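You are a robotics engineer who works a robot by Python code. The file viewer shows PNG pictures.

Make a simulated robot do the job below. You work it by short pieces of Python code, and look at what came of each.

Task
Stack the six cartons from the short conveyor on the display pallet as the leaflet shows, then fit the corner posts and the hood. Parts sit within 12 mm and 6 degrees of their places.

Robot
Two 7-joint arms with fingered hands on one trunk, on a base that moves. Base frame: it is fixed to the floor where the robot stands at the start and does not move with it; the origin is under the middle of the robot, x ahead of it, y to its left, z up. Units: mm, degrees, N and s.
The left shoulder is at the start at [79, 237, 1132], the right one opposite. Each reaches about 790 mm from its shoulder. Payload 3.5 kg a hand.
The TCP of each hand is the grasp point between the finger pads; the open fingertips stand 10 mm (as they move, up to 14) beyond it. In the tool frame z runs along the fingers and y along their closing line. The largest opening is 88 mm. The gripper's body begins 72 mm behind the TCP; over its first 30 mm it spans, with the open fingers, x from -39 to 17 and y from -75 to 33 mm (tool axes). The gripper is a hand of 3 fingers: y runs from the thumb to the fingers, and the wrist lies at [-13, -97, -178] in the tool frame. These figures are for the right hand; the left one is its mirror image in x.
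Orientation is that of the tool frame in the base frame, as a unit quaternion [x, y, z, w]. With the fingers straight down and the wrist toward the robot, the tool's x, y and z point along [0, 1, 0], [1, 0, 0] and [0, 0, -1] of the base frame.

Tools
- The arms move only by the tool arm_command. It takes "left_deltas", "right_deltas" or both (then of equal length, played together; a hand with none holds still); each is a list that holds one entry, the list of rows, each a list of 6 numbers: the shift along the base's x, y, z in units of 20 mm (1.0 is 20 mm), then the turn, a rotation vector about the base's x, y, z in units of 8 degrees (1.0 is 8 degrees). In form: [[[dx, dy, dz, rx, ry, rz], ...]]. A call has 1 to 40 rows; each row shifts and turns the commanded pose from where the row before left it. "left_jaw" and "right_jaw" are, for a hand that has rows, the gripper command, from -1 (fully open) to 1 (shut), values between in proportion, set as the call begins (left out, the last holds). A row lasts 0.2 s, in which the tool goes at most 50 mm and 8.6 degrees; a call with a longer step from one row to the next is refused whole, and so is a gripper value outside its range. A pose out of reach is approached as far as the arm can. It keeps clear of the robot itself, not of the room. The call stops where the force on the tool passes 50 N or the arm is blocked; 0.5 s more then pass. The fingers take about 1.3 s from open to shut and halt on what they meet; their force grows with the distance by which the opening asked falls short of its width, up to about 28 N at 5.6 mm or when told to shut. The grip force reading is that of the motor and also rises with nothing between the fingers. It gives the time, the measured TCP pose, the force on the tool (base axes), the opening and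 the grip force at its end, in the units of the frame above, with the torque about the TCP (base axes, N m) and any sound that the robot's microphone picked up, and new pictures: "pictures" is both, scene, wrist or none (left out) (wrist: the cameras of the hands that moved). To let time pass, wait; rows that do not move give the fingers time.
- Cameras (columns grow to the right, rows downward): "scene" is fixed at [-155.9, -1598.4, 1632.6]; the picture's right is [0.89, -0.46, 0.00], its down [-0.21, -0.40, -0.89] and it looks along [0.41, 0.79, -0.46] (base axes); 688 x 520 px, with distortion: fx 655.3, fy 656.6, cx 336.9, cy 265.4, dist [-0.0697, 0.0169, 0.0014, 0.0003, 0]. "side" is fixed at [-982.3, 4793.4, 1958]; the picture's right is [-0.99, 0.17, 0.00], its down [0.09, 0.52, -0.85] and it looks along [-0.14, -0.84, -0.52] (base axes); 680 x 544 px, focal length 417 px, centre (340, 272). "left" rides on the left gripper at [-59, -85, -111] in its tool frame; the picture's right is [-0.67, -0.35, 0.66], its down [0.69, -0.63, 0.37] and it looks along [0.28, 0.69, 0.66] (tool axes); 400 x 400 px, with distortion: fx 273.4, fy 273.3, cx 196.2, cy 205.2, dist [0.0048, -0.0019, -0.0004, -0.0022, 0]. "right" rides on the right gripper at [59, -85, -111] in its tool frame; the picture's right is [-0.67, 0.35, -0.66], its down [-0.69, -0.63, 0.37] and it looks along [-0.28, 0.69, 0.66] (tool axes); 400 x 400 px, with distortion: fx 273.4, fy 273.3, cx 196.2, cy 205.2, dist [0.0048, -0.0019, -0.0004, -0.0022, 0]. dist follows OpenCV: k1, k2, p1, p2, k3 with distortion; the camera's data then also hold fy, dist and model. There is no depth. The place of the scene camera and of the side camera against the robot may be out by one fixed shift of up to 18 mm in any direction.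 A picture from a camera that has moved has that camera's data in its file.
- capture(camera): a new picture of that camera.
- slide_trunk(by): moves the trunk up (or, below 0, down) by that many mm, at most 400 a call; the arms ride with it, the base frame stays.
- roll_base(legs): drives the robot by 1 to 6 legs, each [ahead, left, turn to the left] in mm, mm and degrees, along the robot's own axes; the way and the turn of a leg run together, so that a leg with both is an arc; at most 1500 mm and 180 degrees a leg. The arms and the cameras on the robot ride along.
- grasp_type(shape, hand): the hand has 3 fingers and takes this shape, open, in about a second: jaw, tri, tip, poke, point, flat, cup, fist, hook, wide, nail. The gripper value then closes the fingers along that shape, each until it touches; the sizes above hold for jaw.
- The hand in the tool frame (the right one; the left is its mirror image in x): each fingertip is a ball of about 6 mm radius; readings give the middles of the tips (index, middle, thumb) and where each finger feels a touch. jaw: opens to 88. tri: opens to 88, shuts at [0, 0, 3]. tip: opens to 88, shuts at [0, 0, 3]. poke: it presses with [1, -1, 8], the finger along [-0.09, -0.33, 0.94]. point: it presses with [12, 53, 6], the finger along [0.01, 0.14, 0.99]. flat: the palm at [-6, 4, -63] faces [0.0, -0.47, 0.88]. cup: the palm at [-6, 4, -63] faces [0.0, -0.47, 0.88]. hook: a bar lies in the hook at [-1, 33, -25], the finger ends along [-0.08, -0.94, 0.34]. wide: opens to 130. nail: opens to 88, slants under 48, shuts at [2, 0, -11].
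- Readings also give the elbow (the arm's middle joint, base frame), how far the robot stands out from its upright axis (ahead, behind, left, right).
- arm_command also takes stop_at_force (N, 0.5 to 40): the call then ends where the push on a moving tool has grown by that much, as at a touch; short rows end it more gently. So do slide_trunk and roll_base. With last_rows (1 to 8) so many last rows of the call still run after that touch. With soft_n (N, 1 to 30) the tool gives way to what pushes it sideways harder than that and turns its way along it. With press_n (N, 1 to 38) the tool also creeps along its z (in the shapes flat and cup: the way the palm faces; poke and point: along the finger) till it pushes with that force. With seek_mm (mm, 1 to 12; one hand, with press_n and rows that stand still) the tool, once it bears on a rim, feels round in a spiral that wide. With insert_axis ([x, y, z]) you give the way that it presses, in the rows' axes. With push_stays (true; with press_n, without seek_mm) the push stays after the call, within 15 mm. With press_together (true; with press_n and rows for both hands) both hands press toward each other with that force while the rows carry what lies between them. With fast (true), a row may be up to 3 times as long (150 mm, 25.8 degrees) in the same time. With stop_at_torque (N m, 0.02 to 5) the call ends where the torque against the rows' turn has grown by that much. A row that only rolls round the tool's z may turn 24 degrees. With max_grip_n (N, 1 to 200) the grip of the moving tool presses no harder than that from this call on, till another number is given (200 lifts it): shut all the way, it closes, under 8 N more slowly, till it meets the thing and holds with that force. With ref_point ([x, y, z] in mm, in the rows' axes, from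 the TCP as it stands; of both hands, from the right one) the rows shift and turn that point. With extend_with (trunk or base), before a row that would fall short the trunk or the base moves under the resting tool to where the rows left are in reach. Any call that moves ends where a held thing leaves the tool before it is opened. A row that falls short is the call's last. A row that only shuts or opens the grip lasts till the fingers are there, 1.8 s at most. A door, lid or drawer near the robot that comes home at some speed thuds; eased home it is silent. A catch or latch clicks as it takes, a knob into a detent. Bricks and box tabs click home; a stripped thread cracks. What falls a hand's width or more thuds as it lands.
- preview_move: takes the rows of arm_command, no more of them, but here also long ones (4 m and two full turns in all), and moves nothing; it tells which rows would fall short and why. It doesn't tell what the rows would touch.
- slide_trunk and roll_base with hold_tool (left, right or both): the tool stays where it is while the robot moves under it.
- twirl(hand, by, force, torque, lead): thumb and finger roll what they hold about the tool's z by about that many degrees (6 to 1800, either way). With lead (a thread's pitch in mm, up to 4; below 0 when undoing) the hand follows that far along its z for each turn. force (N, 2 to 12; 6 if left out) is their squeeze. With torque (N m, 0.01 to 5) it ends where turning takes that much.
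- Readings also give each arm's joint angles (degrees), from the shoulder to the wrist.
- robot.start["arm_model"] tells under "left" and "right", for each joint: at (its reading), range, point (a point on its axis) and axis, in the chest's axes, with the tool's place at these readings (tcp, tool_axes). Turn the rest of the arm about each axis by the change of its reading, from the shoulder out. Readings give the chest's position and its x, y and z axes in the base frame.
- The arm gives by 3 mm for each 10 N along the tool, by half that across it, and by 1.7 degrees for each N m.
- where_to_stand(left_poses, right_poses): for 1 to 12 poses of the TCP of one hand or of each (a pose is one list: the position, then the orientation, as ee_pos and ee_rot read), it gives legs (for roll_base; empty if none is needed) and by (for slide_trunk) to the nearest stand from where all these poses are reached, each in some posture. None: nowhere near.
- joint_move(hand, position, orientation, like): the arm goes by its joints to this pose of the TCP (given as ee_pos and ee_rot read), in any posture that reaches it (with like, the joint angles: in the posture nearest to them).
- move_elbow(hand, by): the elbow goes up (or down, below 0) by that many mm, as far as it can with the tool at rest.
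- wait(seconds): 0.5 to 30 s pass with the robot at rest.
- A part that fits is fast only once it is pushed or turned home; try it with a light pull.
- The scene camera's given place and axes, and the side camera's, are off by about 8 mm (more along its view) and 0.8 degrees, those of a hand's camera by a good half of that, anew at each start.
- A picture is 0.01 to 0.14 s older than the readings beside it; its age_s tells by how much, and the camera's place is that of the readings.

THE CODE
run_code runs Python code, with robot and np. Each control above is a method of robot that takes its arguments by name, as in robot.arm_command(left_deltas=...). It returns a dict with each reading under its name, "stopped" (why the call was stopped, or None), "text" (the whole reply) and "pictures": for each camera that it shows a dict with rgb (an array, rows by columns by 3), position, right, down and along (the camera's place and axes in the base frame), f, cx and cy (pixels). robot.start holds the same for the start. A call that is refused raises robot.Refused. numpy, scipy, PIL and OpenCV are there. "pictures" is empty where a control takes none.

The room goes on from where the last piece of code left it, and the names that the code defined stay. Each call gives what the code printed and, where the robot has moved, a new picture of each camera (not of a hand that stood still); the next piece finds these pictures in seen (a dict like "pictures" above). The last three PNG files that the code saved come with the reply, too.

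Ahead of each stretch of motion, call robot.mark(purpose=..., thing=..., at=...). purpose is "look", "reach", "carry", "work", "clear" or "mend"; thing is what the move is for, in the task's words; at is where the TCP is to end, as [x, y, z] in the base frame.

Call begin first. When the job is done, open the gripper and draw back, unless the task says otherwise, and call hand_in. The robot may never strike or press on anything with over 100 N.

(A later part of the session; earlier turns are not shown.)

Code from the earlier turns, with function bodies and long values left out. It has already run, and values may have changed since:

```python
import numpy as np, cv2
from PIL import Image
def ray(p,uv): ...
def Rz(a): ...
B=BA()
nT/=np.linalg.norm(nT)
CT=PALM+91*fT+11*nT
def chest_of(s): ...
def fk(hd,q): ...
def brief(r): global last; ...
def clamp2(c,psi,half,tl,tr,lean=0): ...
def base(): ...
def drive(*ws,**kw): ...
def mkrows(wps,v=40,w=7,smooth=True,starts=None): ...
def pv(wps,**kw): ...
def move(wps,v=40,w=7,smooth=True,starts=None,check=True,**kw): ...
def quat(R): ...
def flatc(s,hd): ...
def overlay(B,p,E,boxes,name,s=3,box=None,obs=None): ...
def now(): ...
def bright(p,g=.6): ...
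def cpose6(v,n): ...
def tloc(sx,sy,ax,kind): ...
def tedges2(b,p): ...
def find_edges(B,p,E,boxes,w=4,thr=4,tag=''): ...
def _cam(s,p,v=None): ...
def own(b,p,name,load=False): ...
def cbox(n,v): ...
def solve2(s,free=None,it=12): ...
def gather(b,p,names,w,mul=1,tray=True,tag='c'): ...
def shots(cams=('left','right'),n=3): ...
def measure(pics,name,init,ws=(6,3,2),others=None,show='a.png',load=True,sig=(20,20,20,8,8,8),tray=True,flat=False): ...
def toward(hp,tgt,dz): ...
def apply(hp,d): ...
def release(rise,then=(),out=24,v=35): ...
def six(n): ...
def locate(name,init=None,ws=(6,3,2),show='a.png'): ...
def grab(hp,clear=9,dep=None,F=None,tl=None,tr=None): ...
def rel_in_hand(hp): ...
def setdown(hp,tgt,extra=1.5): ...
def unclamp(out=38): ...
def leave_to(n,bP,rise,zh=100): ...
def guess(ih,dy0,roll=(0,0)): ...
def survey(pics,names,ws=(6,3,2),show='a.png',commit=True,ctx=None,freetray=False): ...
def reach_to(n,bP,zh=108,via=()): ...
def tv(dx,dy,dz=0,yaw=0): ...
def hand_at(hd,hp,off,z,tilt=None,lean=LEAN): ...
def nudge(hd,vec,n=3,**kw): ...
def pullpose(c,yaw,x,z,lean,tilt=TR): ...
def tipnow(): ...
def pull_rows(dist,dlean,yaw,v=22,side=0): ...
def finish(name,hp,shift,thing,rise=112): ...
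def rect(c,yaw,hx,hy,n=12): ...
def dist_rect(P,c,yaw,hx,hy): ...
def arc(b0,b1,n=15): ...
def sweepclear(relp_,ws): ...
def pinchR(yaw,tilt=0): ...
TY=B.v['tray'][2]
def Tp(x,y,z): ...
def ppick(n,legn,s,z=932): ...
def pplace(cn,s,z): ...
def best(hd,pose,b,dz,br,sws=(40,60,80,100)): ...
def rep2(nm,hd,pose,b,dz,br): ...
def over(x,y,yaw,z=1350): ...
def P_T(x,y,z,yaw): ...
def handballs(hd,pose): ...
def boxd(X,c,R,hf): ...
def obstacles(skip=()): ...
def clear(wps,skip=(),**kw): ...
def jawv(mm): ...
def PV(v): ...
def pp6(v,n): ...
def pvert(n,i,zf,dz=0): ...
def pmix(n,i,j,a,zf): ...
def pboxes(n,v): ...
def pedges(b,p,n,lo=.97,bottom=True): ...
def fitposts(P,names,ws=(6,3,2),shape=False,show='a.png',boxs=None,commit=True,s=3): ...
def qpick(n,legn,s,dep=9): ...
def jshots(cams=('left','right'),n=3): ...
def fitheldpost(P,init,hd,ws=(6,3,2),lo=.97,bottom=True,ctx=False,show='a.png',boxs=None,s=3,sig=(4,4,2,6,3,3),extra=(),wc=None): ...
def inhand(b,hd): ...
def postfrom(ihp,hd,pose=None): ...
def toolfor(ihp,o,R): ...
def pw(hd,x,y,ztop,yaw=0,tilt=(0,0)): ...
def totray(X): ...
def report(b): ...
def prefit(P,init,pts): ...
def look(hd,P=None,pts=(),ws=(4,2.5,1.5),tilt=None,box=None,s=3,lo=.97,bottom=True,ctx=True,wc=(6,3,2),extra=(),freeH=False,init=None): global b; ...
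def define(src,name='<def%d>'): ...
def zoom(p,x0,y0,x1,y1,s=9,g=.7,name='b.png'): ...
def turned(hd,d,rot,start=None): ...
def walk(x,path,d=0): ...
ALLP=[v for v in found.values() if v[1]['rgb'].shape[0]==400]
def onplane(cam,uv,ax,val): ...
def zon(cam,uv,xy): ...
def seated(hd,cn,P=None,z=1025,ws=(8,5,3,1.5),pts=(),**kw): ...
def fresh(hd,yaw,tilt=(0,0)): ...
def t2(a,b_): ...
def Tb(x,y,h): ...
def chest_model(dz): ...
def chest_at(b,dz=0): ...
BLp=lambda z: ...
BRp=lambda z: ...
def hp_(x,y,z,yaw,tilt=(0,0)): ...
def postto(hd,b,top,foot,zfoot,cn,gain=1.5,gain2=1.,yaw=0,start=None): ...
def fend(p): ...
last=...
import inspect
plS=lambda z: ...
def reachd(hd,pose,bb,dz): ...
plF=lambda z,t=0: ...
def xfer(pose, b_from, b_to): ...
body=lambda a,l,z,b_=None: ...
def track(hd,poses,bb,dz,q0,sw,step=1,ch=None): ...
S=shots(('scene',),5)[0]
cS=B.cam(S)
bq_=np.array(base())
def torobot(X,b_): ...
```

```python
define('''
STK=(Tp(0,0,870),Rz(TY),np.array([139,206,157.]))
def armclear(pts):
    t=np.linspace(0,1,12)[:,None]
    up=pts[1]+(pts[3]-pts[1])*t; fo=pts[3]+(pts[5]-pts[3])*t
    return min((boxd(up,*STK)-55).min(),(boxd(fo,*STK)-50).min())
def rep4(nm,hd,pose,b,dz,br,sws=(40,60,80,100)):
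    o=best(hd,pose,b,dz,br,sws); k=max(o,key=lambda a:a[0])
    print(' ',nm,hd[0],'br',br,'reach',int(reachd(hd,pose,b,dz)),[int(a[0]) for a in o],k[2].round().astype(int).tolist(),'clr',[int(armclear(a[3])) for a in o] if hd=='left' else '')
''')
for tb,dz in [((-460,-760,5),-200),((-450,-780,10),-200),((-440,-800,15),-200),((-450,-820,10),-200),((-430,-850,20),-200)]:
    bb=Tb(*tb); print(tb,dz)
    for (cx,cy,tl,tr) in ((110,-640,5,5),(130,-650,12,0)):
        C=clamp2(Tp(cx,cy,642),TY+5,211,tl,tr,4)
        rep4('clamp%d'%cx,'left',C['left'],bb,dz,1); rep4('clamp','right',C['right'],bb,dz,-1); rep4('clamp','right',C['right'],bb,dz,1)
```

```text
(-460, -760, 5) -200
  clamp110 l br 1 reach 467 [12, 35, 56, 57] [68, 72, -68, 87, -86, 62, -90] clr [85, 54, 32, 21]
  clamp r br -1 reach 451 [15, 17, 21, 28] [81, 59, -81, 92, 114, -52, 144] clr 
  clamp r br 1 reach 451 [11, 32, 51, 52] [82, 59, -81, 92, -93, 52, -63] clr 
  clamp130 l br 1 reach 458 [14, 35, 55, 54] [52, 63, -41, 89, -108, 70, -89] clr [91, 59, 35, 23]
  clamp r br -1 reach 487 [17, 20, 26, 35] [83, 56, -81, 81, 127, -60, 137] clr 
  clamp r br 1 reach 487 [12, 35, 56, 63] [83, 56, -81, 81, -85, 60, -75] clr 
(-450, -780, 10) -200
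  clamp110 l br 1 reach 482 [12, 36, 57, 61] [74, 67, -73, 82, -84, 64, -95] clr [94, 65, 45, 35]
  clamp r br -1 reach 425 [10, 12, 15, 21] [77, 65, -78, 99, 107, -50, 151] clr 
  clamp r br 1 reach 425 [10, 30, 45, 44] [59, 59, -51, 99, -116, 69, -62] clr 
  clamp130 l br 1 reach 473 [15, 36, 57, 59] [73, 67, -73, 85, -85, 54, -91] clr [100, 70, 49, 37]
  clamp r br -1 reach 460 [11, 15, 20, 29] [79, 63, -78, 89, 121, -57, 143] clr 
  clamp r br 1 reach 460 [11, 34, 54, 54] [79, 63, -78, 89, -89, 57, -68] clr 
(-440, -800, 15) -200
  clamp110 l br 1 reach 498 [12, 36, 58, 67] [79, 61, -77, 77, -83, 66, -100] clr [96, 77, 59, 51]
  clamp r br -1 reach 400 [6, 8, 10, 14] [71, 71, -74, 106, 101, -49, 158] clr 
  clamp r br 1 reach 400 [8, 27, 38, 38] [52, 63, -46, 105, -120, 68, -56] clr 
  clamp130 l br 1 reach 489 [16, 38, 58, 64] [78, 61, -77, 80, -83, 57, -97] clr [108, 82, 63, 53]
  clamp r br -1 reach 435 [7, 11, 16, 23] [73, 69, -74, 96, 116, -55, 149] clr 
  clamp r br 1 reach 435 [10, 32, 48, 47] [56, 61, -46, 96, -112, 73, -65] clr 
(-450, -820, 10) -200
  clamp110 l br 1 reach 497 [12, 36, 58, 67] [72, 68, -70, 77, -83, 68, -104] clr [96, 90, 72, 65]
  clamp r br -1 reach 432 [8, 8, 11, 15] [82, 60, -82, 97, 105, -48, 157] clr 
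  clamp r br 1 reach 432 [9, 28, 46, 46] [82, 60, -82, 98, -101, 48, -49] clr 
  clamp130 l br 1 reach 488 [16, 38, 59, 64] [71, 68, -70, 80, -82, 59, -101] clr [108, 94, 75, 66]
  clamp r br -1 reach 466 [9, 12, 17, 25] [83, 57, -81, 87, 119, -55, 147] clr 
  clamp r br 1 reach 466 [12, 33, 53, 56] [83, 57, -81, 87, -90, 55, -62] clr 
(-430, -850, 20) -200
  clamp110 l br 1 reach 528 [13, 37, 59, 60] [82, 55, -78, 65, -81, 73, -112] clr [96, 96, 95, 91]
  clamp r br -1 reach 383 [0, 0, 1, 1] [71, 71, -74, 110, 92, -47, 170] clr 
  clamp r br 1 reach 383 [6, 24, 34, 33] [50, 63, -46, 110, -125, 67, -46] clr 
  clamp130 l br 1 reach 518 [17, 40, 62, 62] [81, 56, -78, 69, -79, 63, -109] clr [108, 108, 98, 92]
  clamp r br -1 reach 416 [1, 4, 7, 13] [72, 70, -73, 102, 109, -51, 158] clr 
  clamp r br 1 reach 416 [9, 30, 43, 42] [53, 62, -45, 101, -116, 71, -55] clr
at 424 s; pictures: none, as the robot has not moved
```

```python
bh=np.array(Tb(-455,-810,8)); DZH=-200
define('''
def padL(x,y,z,yaw,pitch,roll):
    a=np.radians(pitch); f=Rz(TY+yaw)@np.array([np.cos(a),0,-np.sin(a)]); n=Rz(TY+yaw)@np.array([-np.sin(a),0,-np.cos(a)])
    n=Rot.from_rotvec(-f*np.radians(roll)).as_matrix()@n
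    R=flatR(f,n); return (Tp(x,y,z)-R@CT,R)
''')
print(padL(0,0,0,0,90,90)[1]@nT)
for yaw in (0,20,40):
  for pitch in (40,55):
    for roll in (0,30,60):
        a=padL(265,-480,665,yaw,pitch,roll); e=padL(59,-655,665,yaw,pitch,roll)
        oa=best('left',a,bh,DZH,1,(60,80,100)); oe=best('left',e,bh,DZH,1,(60,80,100))
        print(yaw,pitch,roll,'n',(Rz(-TY)@a[1]@nT).round(2),int(reachd('left',a,bh,DZH)),[int(k[0]) for k in oa],[int(k[0]) for k in oe],oa[1][2].round().astype(int).tolist(),oe[1][2].round().astype(int).tolist())
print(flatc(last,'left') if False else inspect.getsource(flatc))
```

```text
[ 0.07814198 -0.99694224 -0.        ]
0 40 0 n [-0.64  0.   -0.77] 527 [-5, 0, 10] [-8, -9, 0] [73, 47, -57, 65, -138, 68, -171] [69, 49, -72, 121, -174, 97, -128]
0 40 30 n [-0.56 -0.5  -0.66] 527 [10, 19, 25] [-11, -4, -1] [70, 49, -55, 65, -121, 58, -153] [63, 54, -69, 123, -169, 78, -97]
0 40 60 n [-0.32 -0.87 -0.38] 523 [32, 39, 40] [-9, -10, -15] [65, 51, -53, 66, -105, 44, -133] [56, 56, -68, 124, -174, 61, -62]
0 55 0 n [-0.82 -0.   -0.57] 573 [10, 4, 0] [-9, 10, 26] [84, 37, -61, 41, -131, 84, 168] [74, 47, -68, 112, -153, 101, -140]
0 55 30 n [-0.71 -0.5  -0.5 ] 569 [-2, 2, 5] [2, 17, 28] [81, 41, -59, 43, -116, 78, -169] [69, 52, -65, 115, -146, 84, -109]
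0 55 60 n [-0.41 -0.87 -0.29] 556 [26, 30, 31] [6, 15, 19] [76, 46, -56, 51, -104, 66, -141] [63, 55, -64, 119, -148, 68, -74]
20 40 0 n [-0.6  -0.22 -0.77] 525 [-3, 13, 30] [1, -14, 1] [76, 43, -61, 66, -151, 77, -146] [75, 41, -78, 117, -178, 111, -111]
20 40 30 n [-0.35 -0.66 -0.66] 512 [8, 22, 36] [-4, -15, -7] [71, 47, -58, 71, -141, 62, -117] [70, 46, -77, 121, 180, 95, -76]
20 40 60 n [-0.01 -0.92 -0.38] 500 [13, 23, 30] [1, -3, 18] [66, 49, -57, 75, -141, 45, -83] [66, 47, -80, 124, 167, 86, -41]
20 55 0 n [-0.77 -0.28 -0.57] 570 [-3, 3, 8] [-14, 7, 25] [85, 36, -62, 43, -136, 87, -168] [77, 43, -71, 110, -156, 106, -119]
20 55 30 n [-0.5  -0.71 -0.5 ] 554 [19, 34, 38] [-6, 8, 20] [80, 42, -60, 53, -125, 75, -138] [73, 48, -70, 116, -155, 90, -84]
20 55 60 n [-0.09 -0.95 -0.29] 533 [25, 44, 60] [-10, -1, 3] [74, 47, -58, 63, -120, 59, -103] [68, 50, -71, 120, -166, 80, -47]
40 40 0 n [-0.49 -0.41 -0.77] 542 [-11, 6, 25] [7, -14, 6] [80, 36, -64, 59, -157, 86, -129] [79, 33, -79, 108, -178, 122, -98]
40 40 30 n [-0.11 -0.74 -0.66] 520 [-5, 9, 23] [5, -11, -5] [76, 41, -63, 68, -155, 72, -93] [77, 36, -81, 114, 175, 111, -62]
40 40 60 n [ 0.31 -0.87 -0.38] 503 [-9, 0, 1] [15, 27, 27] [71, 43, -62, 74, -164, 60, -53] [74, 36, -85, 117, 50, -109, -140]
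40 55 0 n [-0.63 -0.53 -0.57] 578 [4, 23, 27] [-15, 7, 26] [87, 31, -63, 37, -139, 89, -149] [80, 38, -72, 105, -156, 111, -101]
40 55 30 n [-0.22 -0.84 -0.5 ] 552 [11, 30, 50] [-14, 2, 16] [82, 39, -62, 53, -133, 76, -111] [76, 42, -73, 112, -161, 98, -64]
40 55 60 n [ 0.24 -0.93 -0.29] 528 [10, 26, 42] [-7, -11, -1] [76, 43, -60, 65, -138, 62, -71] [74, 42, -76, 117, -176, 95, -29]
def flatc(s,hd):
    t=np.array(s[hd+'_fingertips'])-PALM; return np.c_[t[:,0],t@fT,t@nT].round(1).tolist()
at 424 s; pictures: none, as the robot has not moved
```

```python
N=now(); b0=np.array(base())
w1=turned('right',(-3,-3,45),(0,0,0)); w2=turned('right',(-70,-45,75),(4,0,-15))
clear([w1,w2],v=25)
r=move([w1,w2],v=28,w=6)
robot.mark(purpose='reach',thing='hood',at=padL(262,-510,665,0,42,45)[0].round().tolist())
bm=np.array(Tb(-470,-535,16))
print([totray(np.r_[q[:2],0]).round()[:2].tolist() for q in arc(b0,bm,5)+arc(bm,bh,5)])
r=drive(bm,bh)
N=now(); print(totray(N['left'][0]),totray(N['right'][0]),totray(np.r_[base()[:2],0]),base()[2]-TY)
```

```text
{'r-stack': (38, 7)}
t 425.7 stopped: None base [53.2, -391.8, 28.8] chest [31.7, -406.4, 1334.9]
  l [346.0, 19.4, 1178.1] F [0.3, -0.2, -0.5] T [0.02, 0.0, -0.03] q [53, 68, -42, 95, -104, 104, -85] elb [4, 129, 1303]
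  r [558.7, -339.3, 1117.4] F [-0.7, 0.4, 0.0] T [0.01, 0.01, -0.02] q [39, 57, -30, 107, 101, -78, 5] elb [448, -701, 1226]
  | right joints allow a turn about the tool's z of: [100.0, -100.0]
   err r [ 0.2 -0.2  1.4] [ 0.1 -0.3  0. ]
[[-466.0, -253.0], [-463.0, -323.0], [-463.0, -394.0], [-465.0, -465.0], [-470.0, -535.0], [-470.0, -535.0], [-463.0, -604.0], [-458.0, -672.0], [-455.0, -741.0], [-455.0, -810.0]]
t 429.7 stopped: None base [108.4, -949.6, 12.6] chest [86.8, -956.1, 1334.1]
  l [508.3, -636.3, 1180.6] F [0.9, -0.1, -0.4] T [-0.01, -0.02, 0.0] q [53, 68, -42, 95, -104, 104, -85] elb [206, -431, 1302]
  r [609.9, -1041.0, 1116.4] F [-0.3, -0.6, -0.9] T [0.03, 0.0, 0.01] q [39, 57, -30, 107, 101, -78, 5] elb [402, -1357, 1228]
[ -31.18192646 -531.91540967 1180.6       ] [  38.48334425 -943.31715986 1116.4       ] [-454.34101189 -813.00843415    0.        ] 8.118225121373824
at 430 s; pictures: scene, right, left, side
```

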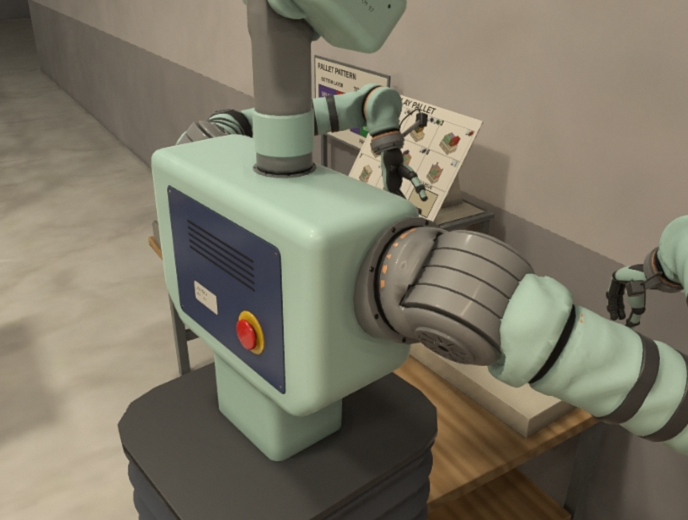

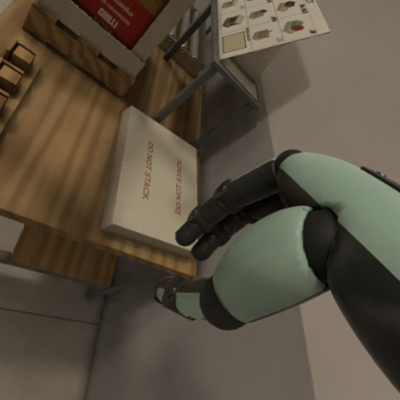

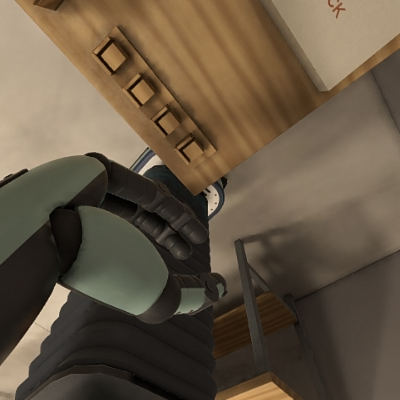

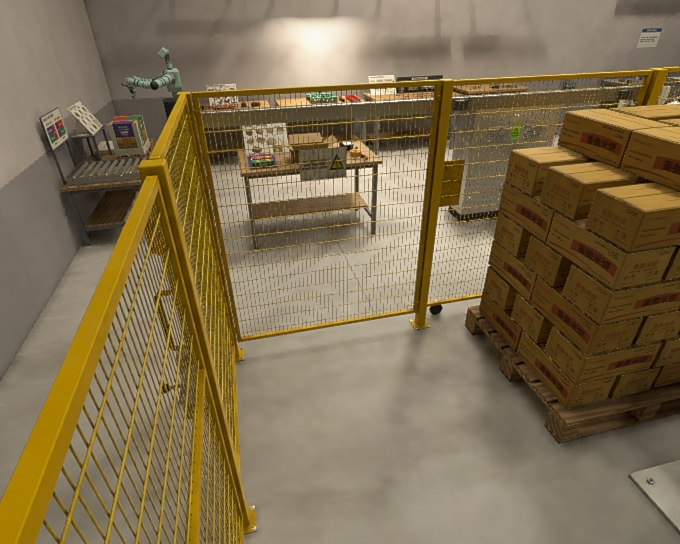

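```python
PHood=jshots(('left','right','scene'),n=4)
rdy=clamp2(Tp(45,-640,1030),TY+5,265,5,5,4)['right']
bh=np.array(base())
o=best('right',rdy,bh,104,1,(60,80,100)); print([(int(k[0]),k[2].round().astype(int).tolist()) for k in o], totray(rdy[0]))
like=o[1][2]
# where the hand goes if the joints run evenly
q0=np.array(last['right_joint angles']); ch=chest_at(bh,104)
for t in np.linspace(0,1,7):
    pp,RR,pts,_=fk('right',q0+(like-q0)*t); print(totray(ch[0]+ch[1]@pp).round(),totray(ch[0]+ch[1]@pts[3]).round())
```

```text
[(33, [45, 44, -35, 93, -130, 96, -76]), (50, [56, 54, -55, 93, -110, 77, -67]), (50, [72, 60, -80, 94, -90, 59, -64])] [  58.55350495 -862.84832385 1097.6725552 ]
[  36. -942. 1120.] [ -195. -1242.  1226.]
[ 140. -942. 1160.] [ -186. -1235.  1231.]
[ 189. -923. 1240.] [ -177. -1229.  1237.]
[ 168. -872. 1297.] [ -169. -1223.  1244.]
[ 109. -816. 1280.] [ -161. -1216.  1250.]
[  62. -805. 1194.] [ -154. -1210.  1258.]
[  59. -863. 1098.] [ -147. -1203.  1265.]
at 430 s; pictures: none, as the robot has not moved
```

```python
r=robot.joint_move(hand='right',position=rdy[0].tolist(),orientation=quat(rdy[1]),like=like.tolist()); brief(r)
r=robot.grasp_type(shape='flat',hand='left'); r=robot.grasp_type(shape='flat',hand='right'); brief(r)
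print([l for l in r['text'].split('\n') if 'trunk' in l or 'finger' in l])
r=robot.slide_trunk(by=-300); brief(r)
print([l for l in r['text'].split('\n') if 'trunk' in l or 'chest' in l or 'stands' in l])
N=now(); print([totray(N[h][0]+N[h][1]@CT).round() for h in N],[totray(np.array(last[h+'_elbow'])).round() for h in N])
```

```text
t 433.4 stopped: None base [108.4, -949.4, 12.6] chest [86.6, -951.3, 1334.7]
  l [507.1, -633.1, 1178.9] F [0.1, 0.0, -0.2] T [0.03, 0.02, 0.03] q [53, 68, -42, 95, -104, 103, -85] elb [207, -433, 1306]
  r [624.4, -957.6, 1098.2] F [-0.6, 0.5, -0.1] T [0.04, -0.02, -0.02] q [56, 55, -56, 94, -110, 76, -66] elb [446, -1318, 1266]
t 435.2 stopped: None base [108.3, -949.4, 12.6] chest [86.6, -951.4, 1334.6]
  l [507.2, -633.2, 1179.0] F [-0.5, 0.8, 1.0] T [0.02, -0.02, 0.0] q [53, 68, -42, 95, -104, 103, -85] elb [207, -433, 1306]
  r [624.3, -957.4, 1098.5] F [-0.3, -0.6, 0.8] T [0.01, 0.01, 0.0] q [56, 55, -56, 94, -109, 76, -66] elb [446, -1318, 1266]
['left_fingertips: [[-10.7, 81.1, -20.0], [8.4, 88.7, -17.5], [-34.1, 48.0, -38.5]]', 'right_fingertips: [[9.9, 79.2, -19.7], [-9.7, 87.5, -13.9], [38.1, 44.8, -39.1]]', 'trunk travel left (down, up): [-407.0, 47.0]']
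t 439.5 stopped: None base [108.3, -949.4, 12.6] chest [178.5, -932.7, 1016.8]
  l [506.7, -633.5, 880.3] F [0.7, 0.0, 0.0] T [0.02, -0.02, 0.01] q [56, 91, -30, 119, -87, 91, -73] elb [222, -390, 1026]
  r [623.8, -959.5, 799.9] F [0.1, -0.6, 0.8] T [0.01, 0.01, 0.01] q [66, 73, -50, 120, -110, 72, -50] elb [504, -1351, 968]
['trunk travel left (down, up): [-107.0, 347.0]', 'stands out: [558.0, 256.0, 587.0, 546.0]', 'chest position: [178.5, -932.7, 1016.8]', 'chest axes: [[0.9263, 0.2057, -0.3158], [-0.2168, 0.9762, -0.0003], [0.3083, 0.0687, 0.9488]]']
[array([ -45., -489.,  813.]), array([  68., -904.,  732.])] [array([-298., -264., 1026.]), array([  -92., -1244.,   968.])]
at 439 s; pictures: scene, right, left, side
```

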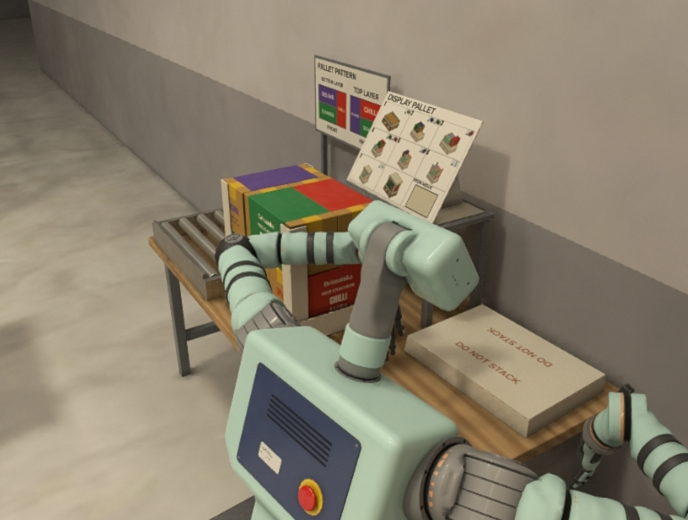

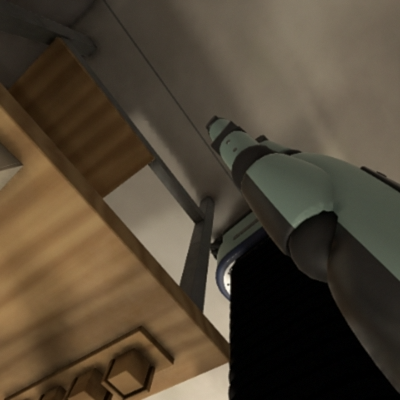

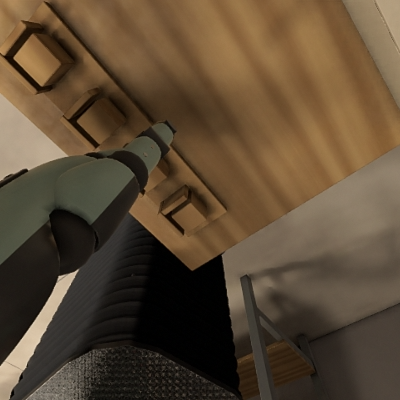

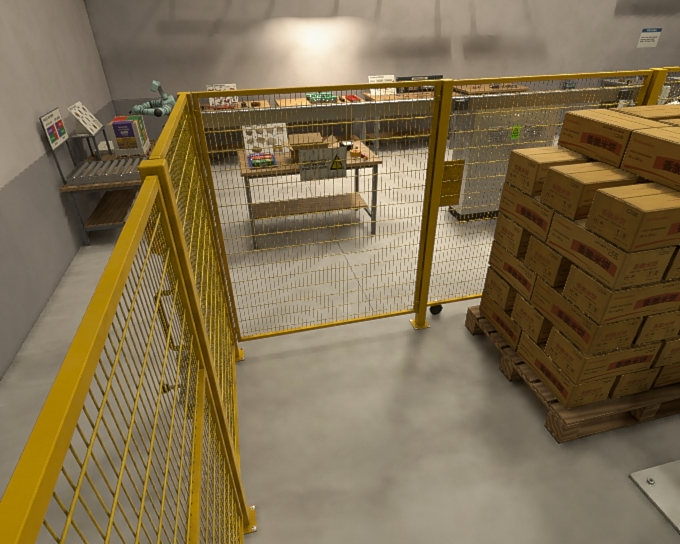

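```python
CH=chest_of(last)
TIPS={h:np.array(last[h+'_fingertips']) for h in ('left','right')}
define('''
def tipL(x,y,z,yaw,pitch,roll):
    _,R=padL(0,0,0,yaw,pitch,roll); T=TIPS['left']@R.T; i=int(T[:,2].argmin())
    return (Tp(x,y,z+6)-T[i],R)
def track(hd,poses,q0,sw,step=1,ch=None):
    q=np.array(q0,float); ch=ch or chest_of(last)
    for i,ps in enumerate(poses):
        s_=sw if np.isscalar(sw) else np.interp(i,[0,len(poses)-1],sw)
        q,e,pts,m=iks(hd,ps,ch,q,s_)
        if i%step==0 or i==len(poses)-1: print('  ',i,q.round().astype(int).tolist(),int(m),'X%d'%e if e>2 else '','elb',totray(pts[3]).round().astype(int).tolist(),'wr',totray(pts[5]).round().astype(int).tolist(),'clr',int(armclear(pts)))
    return q
def swnow(hd):
    ch=chest_of(last); return swivel(hd,fk(hd,last[hd+'_joint angles'])[2]@ch[1].T,ch)
''')
print(swnow('left'),swnow('right'))
for (pa,pe,ro,ye) in ((44,68,45,0),(44,70,55,-10)):
    a0=tipL(262,-510,700,0,pa,ro); a=tipL(262,-510,665,0,pa,ro); e=tipL(56,-685,665,ye,pe,ro)
    print('tips z',(TIPS['left']@a[1].T+a[0])[:,2].round(),(TIPS['left']@e[1].T+e[0])[:,2].round())
    _,path=mkrows([{'left':a0},{'left':a},{'left':e}])
    track('left',[q['left'] for q in path],last['left_joint angles'],90,3)
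    pv([{'left':a0},{'left':a},{'left':e}])
```

```text
89.90091151548285 86.12588346153046
tips z [688. 671. 727.] [685. 671. 727.]
   0 [60, 90, -35, 117, -90, 90, -75] 26  elb [-287, -264, 1024] wr [-40, -411, 1037] clr 75
   3 [72, 81, -51, 109, -100, 83, -89] 35  elb [-237, -281, 1008] wr [8, -432, 1004] clr 65
   6 [77, 71, -59, 99, -108, 74, -103] 45  elb [-195, -304, 989] wr [52, -449, 966] clr 58
   9 [79, 62, -65, 86, -111, 62, -119] 52  elb [-159, -335, 967] wr [94, -463, 923] clr 75
   12 [77, 55, -68, 79, -114, 54, -124] 47  elb [-145, -357, 939] wr [104, -484, 870] clr 96
   15 [80, 56, -71, 98, -122, 67, -105] 41  elb [-141, -357, 950] wr [52, -562, 892] clr 96
   18 [85, 51, -76, 110, -123, 74, -90] 34  elb [-119, -381, 958] wr [6, -634, 906] clr 119
   19 [86, 50, -77, 111, -123, 75, -88] 33  elb [-116, -385, 958] wr [0, -643, 908] clr 124
20 rows: every row is in reach
tips z [689. 671. 730.] [685. 671. 729.]
   0 [60, 89, -35, 117, -90, 89, -75] 26  elb [-287, -264, 1024] wr [-40, -411, 1036] clr 75
   3 [71, 80, -51, 109, -101, 80, -87] 35  elb [-236, -281, 1005] wr [8, -432, 998] clr 65
   6 [76, 70, -60, 97, -107, 68, -99] 46  elb [-193, -306, 983] wr [54, -449, 954] clr 58
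   9 [78, 60, -65, 82, -108, 53, -116] 55  elb [-155, -341, 956] wr [101, -461, 904] clr 81
   12 [77, 57, -68, 86, -113, 54, -112] 50  elb [-151, -350, 941] wr [85, -500, 874] clr 89
   15 [81, 56, -72, 102, -118, 67, -101] 42  elb [-140, -358, 952] wr [40, -574, 897] clr 96
   18 [85, 52, -76, 109, -116, 72, -93] 35  elb [-121, -378, 958] wr [10, -629, 907] clr 117
19 rows: every row is in reach
at 439 s; pictures: scene, side
```

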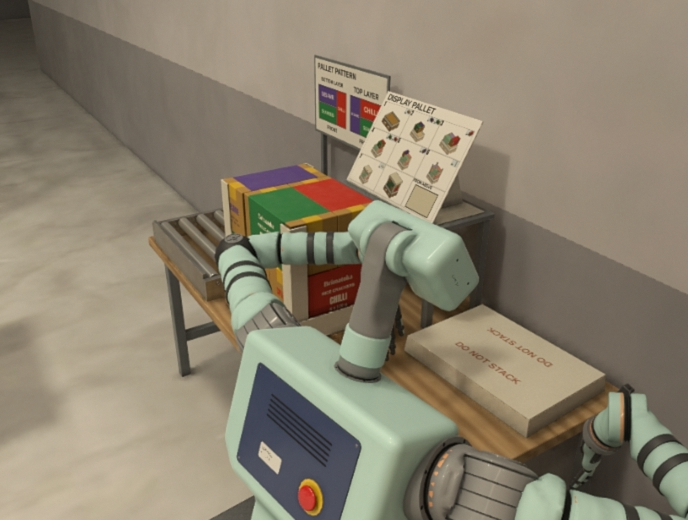

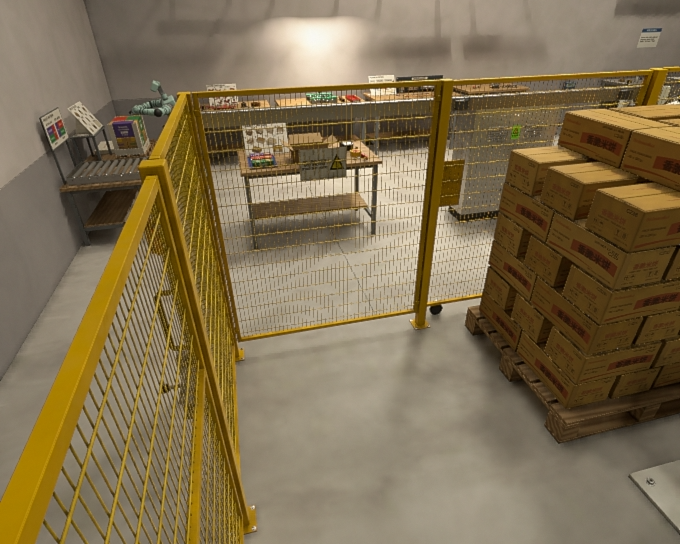

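```python
a0=tipL(250,-508,705,0,46,45); a1=tipL(262,-510,678,0,44,45); a=tipL(262,-510,652,0,44,45)
r=move([{'left':a0},{'left':a1}],v=36,w=7)
r=move([{'left':a}],v=5,smooth=False,stop_at_force=6)
N=now(); T=np.array(last['left_fingertips']); print(T, [totray(N['left'][0]+N['left'][1]@t).round(1) for t in T]); print(last['left_ft_force'])
```

```text
t 443.0 stopped: None base [108.4, -949.4, 12.6] chest [179.2, -932.9, 1016.9]
  l [729.2, -643.3, 707.4] F [-0.1, 0.5, 0.7] T [0.0, 0.01, 0.02] q [71, 52, -54, 76, -121, 61, -133] elb [374, -479, 913]
  r [624.0, -960.2, 797.1] F [0.2, -0.2, -0.1] T [0.01, 0.02, -0.02] q [66, 73, -50, 120, -110, 72, -50] elb [504, -1353, 966]
  | left joints allow a turn about the tool's z of: [20.0, -70.0]
   err l [ 0.8 -0.2 -2.6] [ 0.5 -0.2 -0.4]
t 444.4 stopped: stopped in row 5 (left hand): the force on the tool changed by as much as was asked; the commanded pose now lies on the row's line, as far along as the tool got base [108.4, -949.4, 12.6] chest [178.8, -933.3, 1016.9]
  l [728.7, -642.5, 696.0] F [0.2, 0.3, 2.1] T [0.16, -0.24, -0.04] q [70, 51, -54, 75, -121, 60, -133] elb [372, -480, 906]
  r [624.0, -960.4, 797.0] F [-0.8, 0.8, -0.3] T [0.04, 0.01, -0.01] q [66, 73, -50, 120, -110, 72, -50] elb [504, -1353, 966]
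  | left_touch: [-, [9.6, 92.0, -13.0], -]
  | left joints allow a turn about the tool's z of: [20.0, -70.0]
  | stopped in row 5 (left hand): the force on the tool changed by as much as was asked; the commanded pose now lies on the row's line, as far along as the tool got
   err l [ 0.3  0.6 12. ] [ 0.2 -0.5  0.2]
[[-10.7  81.1 -20. ]
 [  8.   90.  -16.7]
 [-33.6  46.6 -38.6]] [array([ 265.4, -523. ,  687.5]), array([ 263.7, -508.9,  672.2]), array([ 248.2, -539.3,  726.3])]
[0.2, 0.3, 2.1]
at 444 s; pictures: scene, left, side
```

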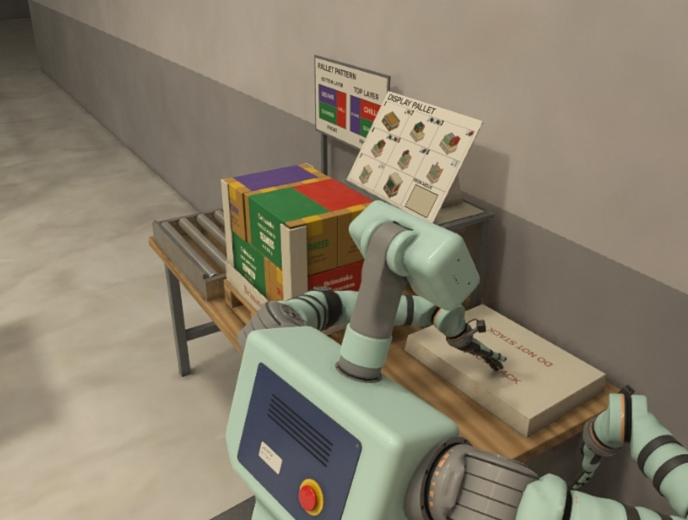

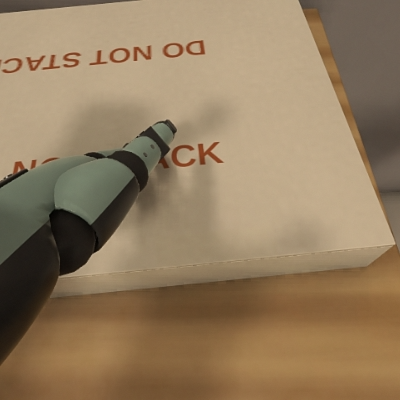

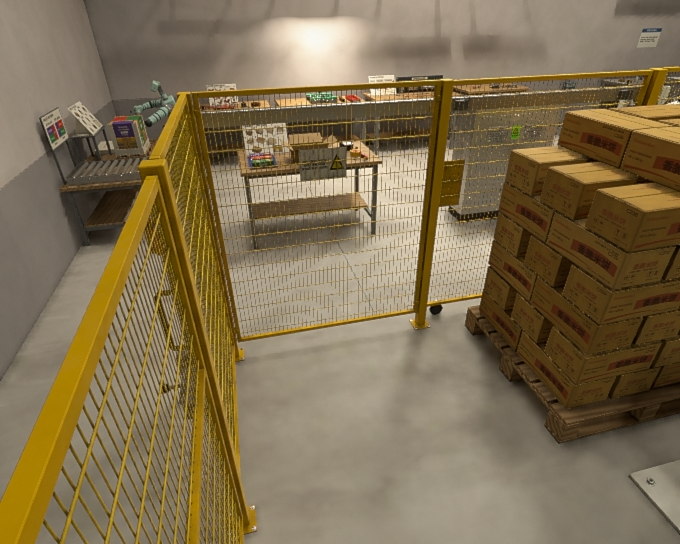

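```python
robot.mark(purpose='work',thing='hood (draw it clear of the stack and the leaflet stand)',at=tipL(56,-685,665,0,68,45)[0].round().tolist())
define('''
def dragrows(fr,n,pre=0):
    d=Rz(TY)@np.array([-206,-175,0.])*fr; w=Rz(TY)@np.array([0,24,0.])*fr
    return [[0]*6]*pre+[np.r_[d/n/20,w/n/8].tolist()]*n
def tipref():
    return (now()['left'][1]@np.array(last['left_fingertips'])[1]).tolist()
''')
try:
    r=robot.arm_command(left_deltas=[dragrows(.2,5,3)],press_n=8,insert_axis=[0,0,-1],ref_point=tipref()); brief(r)
    N=now(); print([totray(N['left'][0]+N['left'][1]@np.array(t)).round(1) for t in last['left_fingertips']])
except robot.Refused as e: print('refused',e)
```

```text
t 446.5 stopped: None base [108.4, -949.4, 12.6] chest [175.5, -933.4, 1018.0]
  l [695.0, -678.8, 697.6] F [2.2, 2.9, 9.0] T [0.64, -0.76, 0.07] q [70, 53, -57, 86, -127, 64, -122] elb [367, -472, 913]
  r [623.6, -960.4, 797.1] F [-0.3, -0.4, 0.0] T [0.0, -0.02, -0.02] q [66, 73, -50, 120, -110, 72, -50] elb [504, -1351, 968]
  | left_touch: [-, [12.0, 98.6, -21.9], -]
  | left joints allow a turn about the tool's z of: [30.0, -80.0]
[array([ 228.3, -556.6,  684.6]), array([ 229.3, -536.3,  672.4]), array([ 213.6, -573.3,  724.2])]
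at 447 s; pictures: scene, left, side
```

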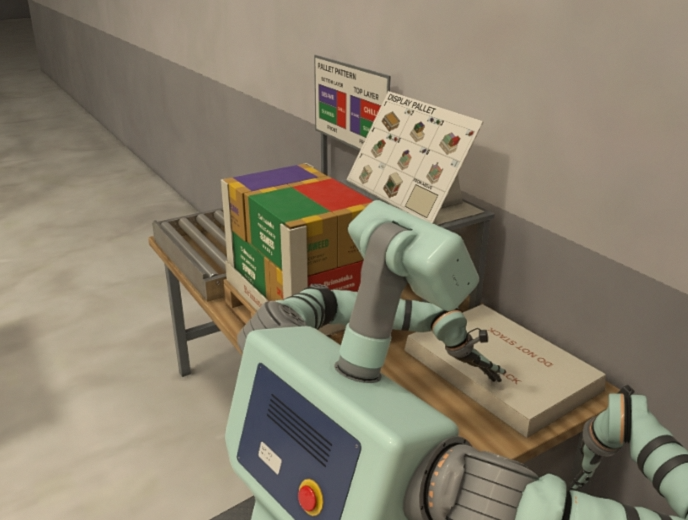

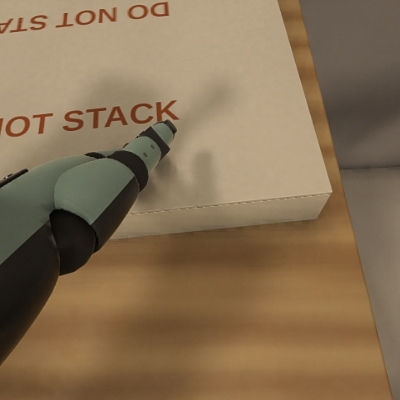

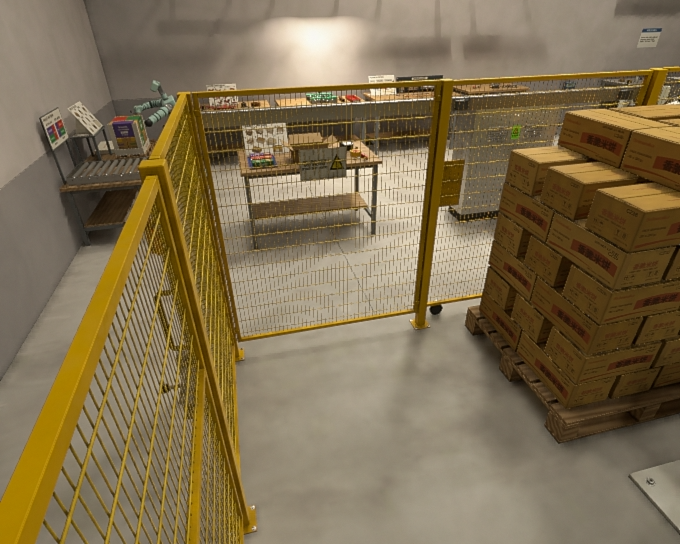

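```python
define('''
def hv_(n,sx,sy,zf):
    def f(v):
        o,R=pp6(v,n); D=v['hD']; return o+R@np.array([sx*D[0]/2,sy*D[1]/2,-zf*D[2]])
    return f
def hbox(n,v):
    o,R=pp6(v,n); D=v['hD']; return (o+R@[0,0,-D[2]/2],R,D/2)
def hedges(b,p,n):
    o,R=pp6(b.v,n); D=b.v['hD']; cl=R.T@(b.cam(p)['position']-o); E=[]
    fx={s:cl[0]*s>D[0]/2 for s in (-1,1)}; fy={s:cl[1]*s>D[1]/2 for s in (-1,1)}
    for s in (-1,1):
        for a,c,vis,k in (((s,-1),(s,1),fx[s],36),((-1,s),(1,s),fy[s],28)):
            E.append((hv_(n,*a,0),hv_(n,*c,0),k,'grad',2 if vis else 1))
            if vis: E.append((hv_(n,*a,1),hv_(n,*c,1),k,'grad',1))
        for t in (-1,1):
            if fx[s]!=fy[t]: E.append((hv_(n,s,t,0),hv_(n,s,t,1),5,'grad',1))
    return E
def fithood(P,n='H',ws=(8,5,3,1.5),sig=(10,10,3,3,.2,.2),shape=False,show='a.png',commit=True,pts=()):
    b=sub(B); b.par(n,B.v[n],sig); fr=[n]
    if shape: b.par('hD',B.v['hD'],(2,2,2)); fr.append('hD')
    for p in P:
        if p['cam']!='scene': own(b,p,p['own']); fr.append(p['own'])
    for i,k,uv in pts: b.pt(P[i],hv_(n,*k),uv,.5)
    man=list(b.obs)
    if pts: b.solve(fr)
    for w in ws:
        bx=[hbox(n,b.v)]; EE=[hedges(b,p,n) for p in P]
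        b.obs=man+sum([find_edges(b,p,e,bx,w if p['cam']!='scene' else min(w,2.5)) for p,e in zip(P,EE)],[]); b.solve(fr)
    if show: Image.fromarray(np.hstack([overlay(b,bright(p,.8),e,bx,None,2,None if p['cam']!='scene' else (288,120,688,520)) for p,e in zip(P,EE)])).save(show)
    print('hood tray',totray(b.v[n][:3]).round(1),'yaw',round(b.v[n][3]-TY,2),'tilt',b.v[n][4:].round(2),'sd',b.sd[n].round(1),b.v['hD'].round(1),b.stat)
    if commit: B.par(n,b.v[n])
    return b
''')
B.par('hD',np.array([288.9,420.7,47.5])); B.par('H',np.r_[869.4,-544.6,665.5,7.8,0,0])
P=shots(('left',),4)
bH=fithood(P+PHood[:2],shape=True)
```

```text
hood tray [ 331.8 -465.   667.6] yaw 3.22 tilt [-0.12  0.15] sd [1.2 1.2 1.7 0.1 0.1 0.1] [288.7 423.4  57. ] (252, 0.28, 0.0)
at 447 s; pictures: none, as the robot has not moved
```

```python
import os
print(os.getcwd(),os.listdir('.')[:20])
ims=[overlay(bH,bright(p,.8),hedges(bH,p,'H'),[hbox('H',bH.v)],None,2,None) for p in P+PHood[:2]]
Image.fromarray(np.hstack(ims)).save('d.png')
```

```text
/workdir/runs/start0 ['now.json', '.link', '.new', 'a.png', '.mark', 'c.png', '.shown', 'printed.txt', 'pics', 'b.png']
at 447 s; pictures: none, as the robot has not moved
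```

View /workdir/runs/start0/d.png

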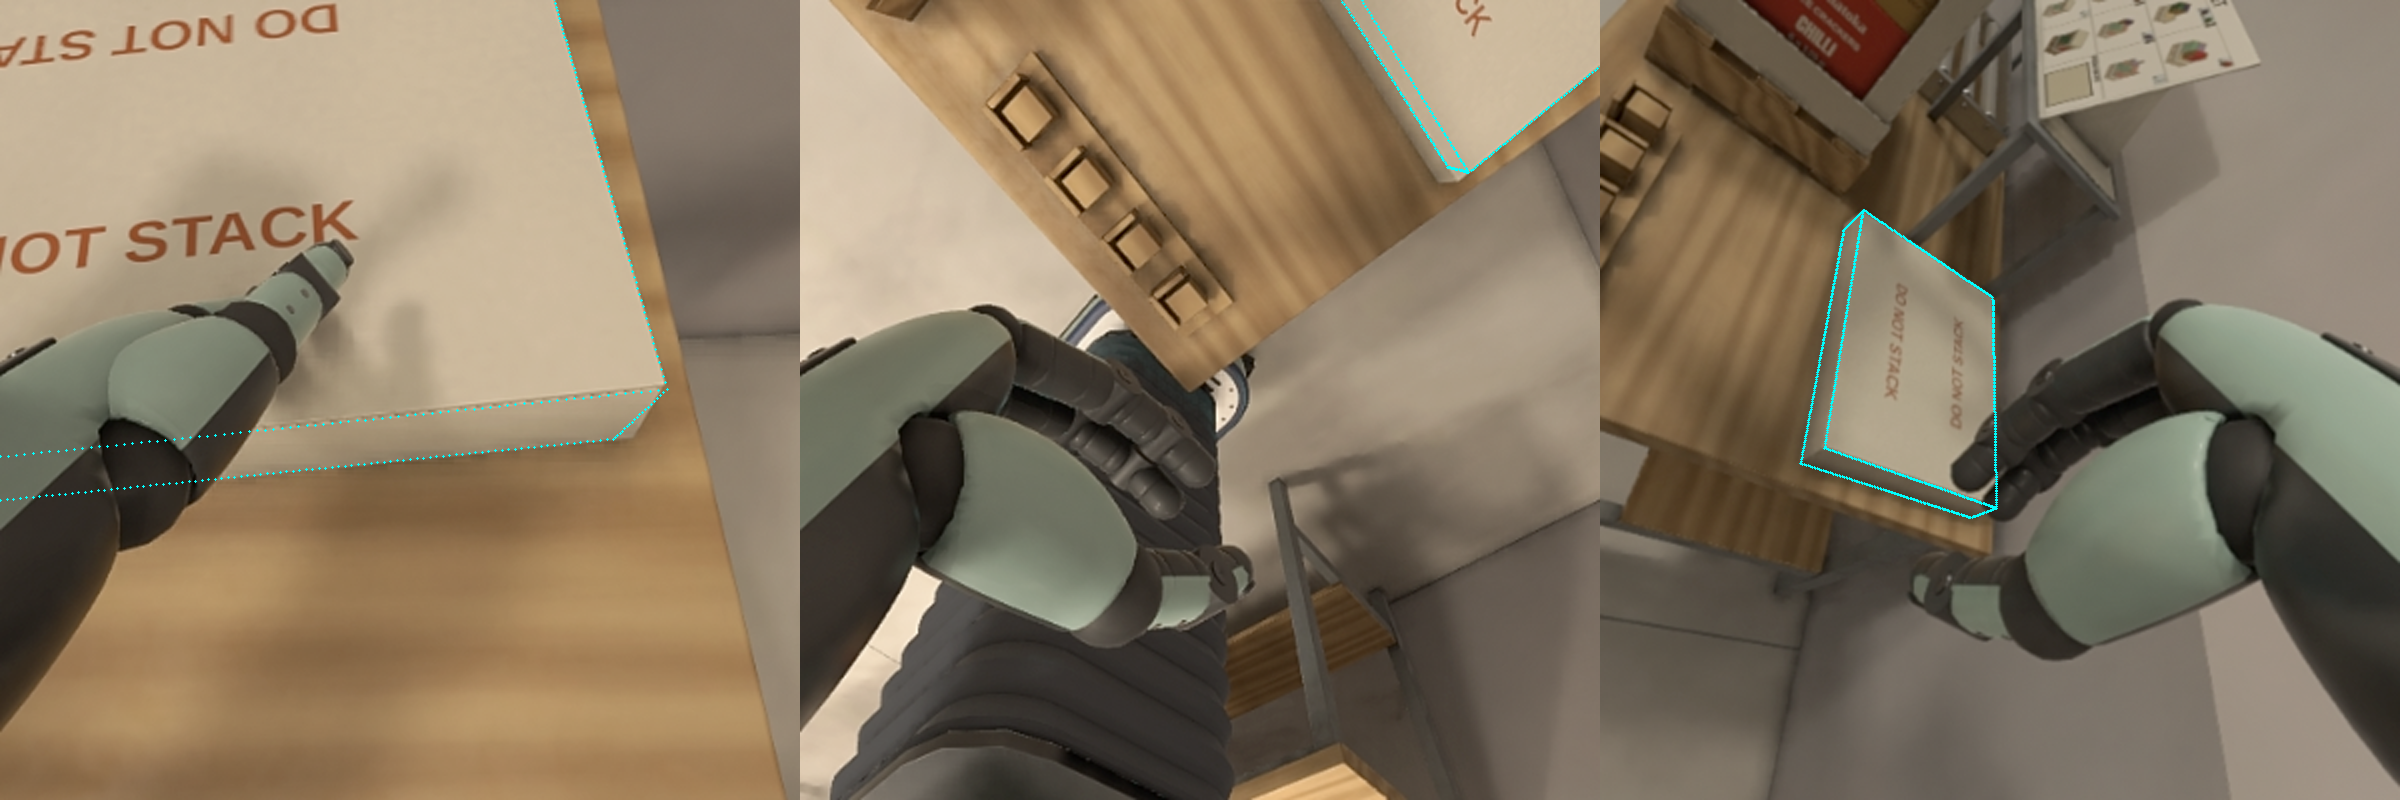

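```python
Image.fromarray(np.hstack([zoom(P[0],290,165,350,235,s=9,name=None),zoom(PHood[0],300,55,360,125,s=9,name=None)])).save('a.png')
zoom(PHood[1],90,95,210,270,s=6,g=.55,name='b.png')
Image.fromarray(np.hstack([zoom(S,395,320,425,360,s=14,name=None),zoom(S,512,405,542,445,s=14,name=None),zoom(S,588,360,618,400,s=14,name=None)])).save('c.png')
```

```text
at 447 s; pictures: a.png, b.png, c.png
```

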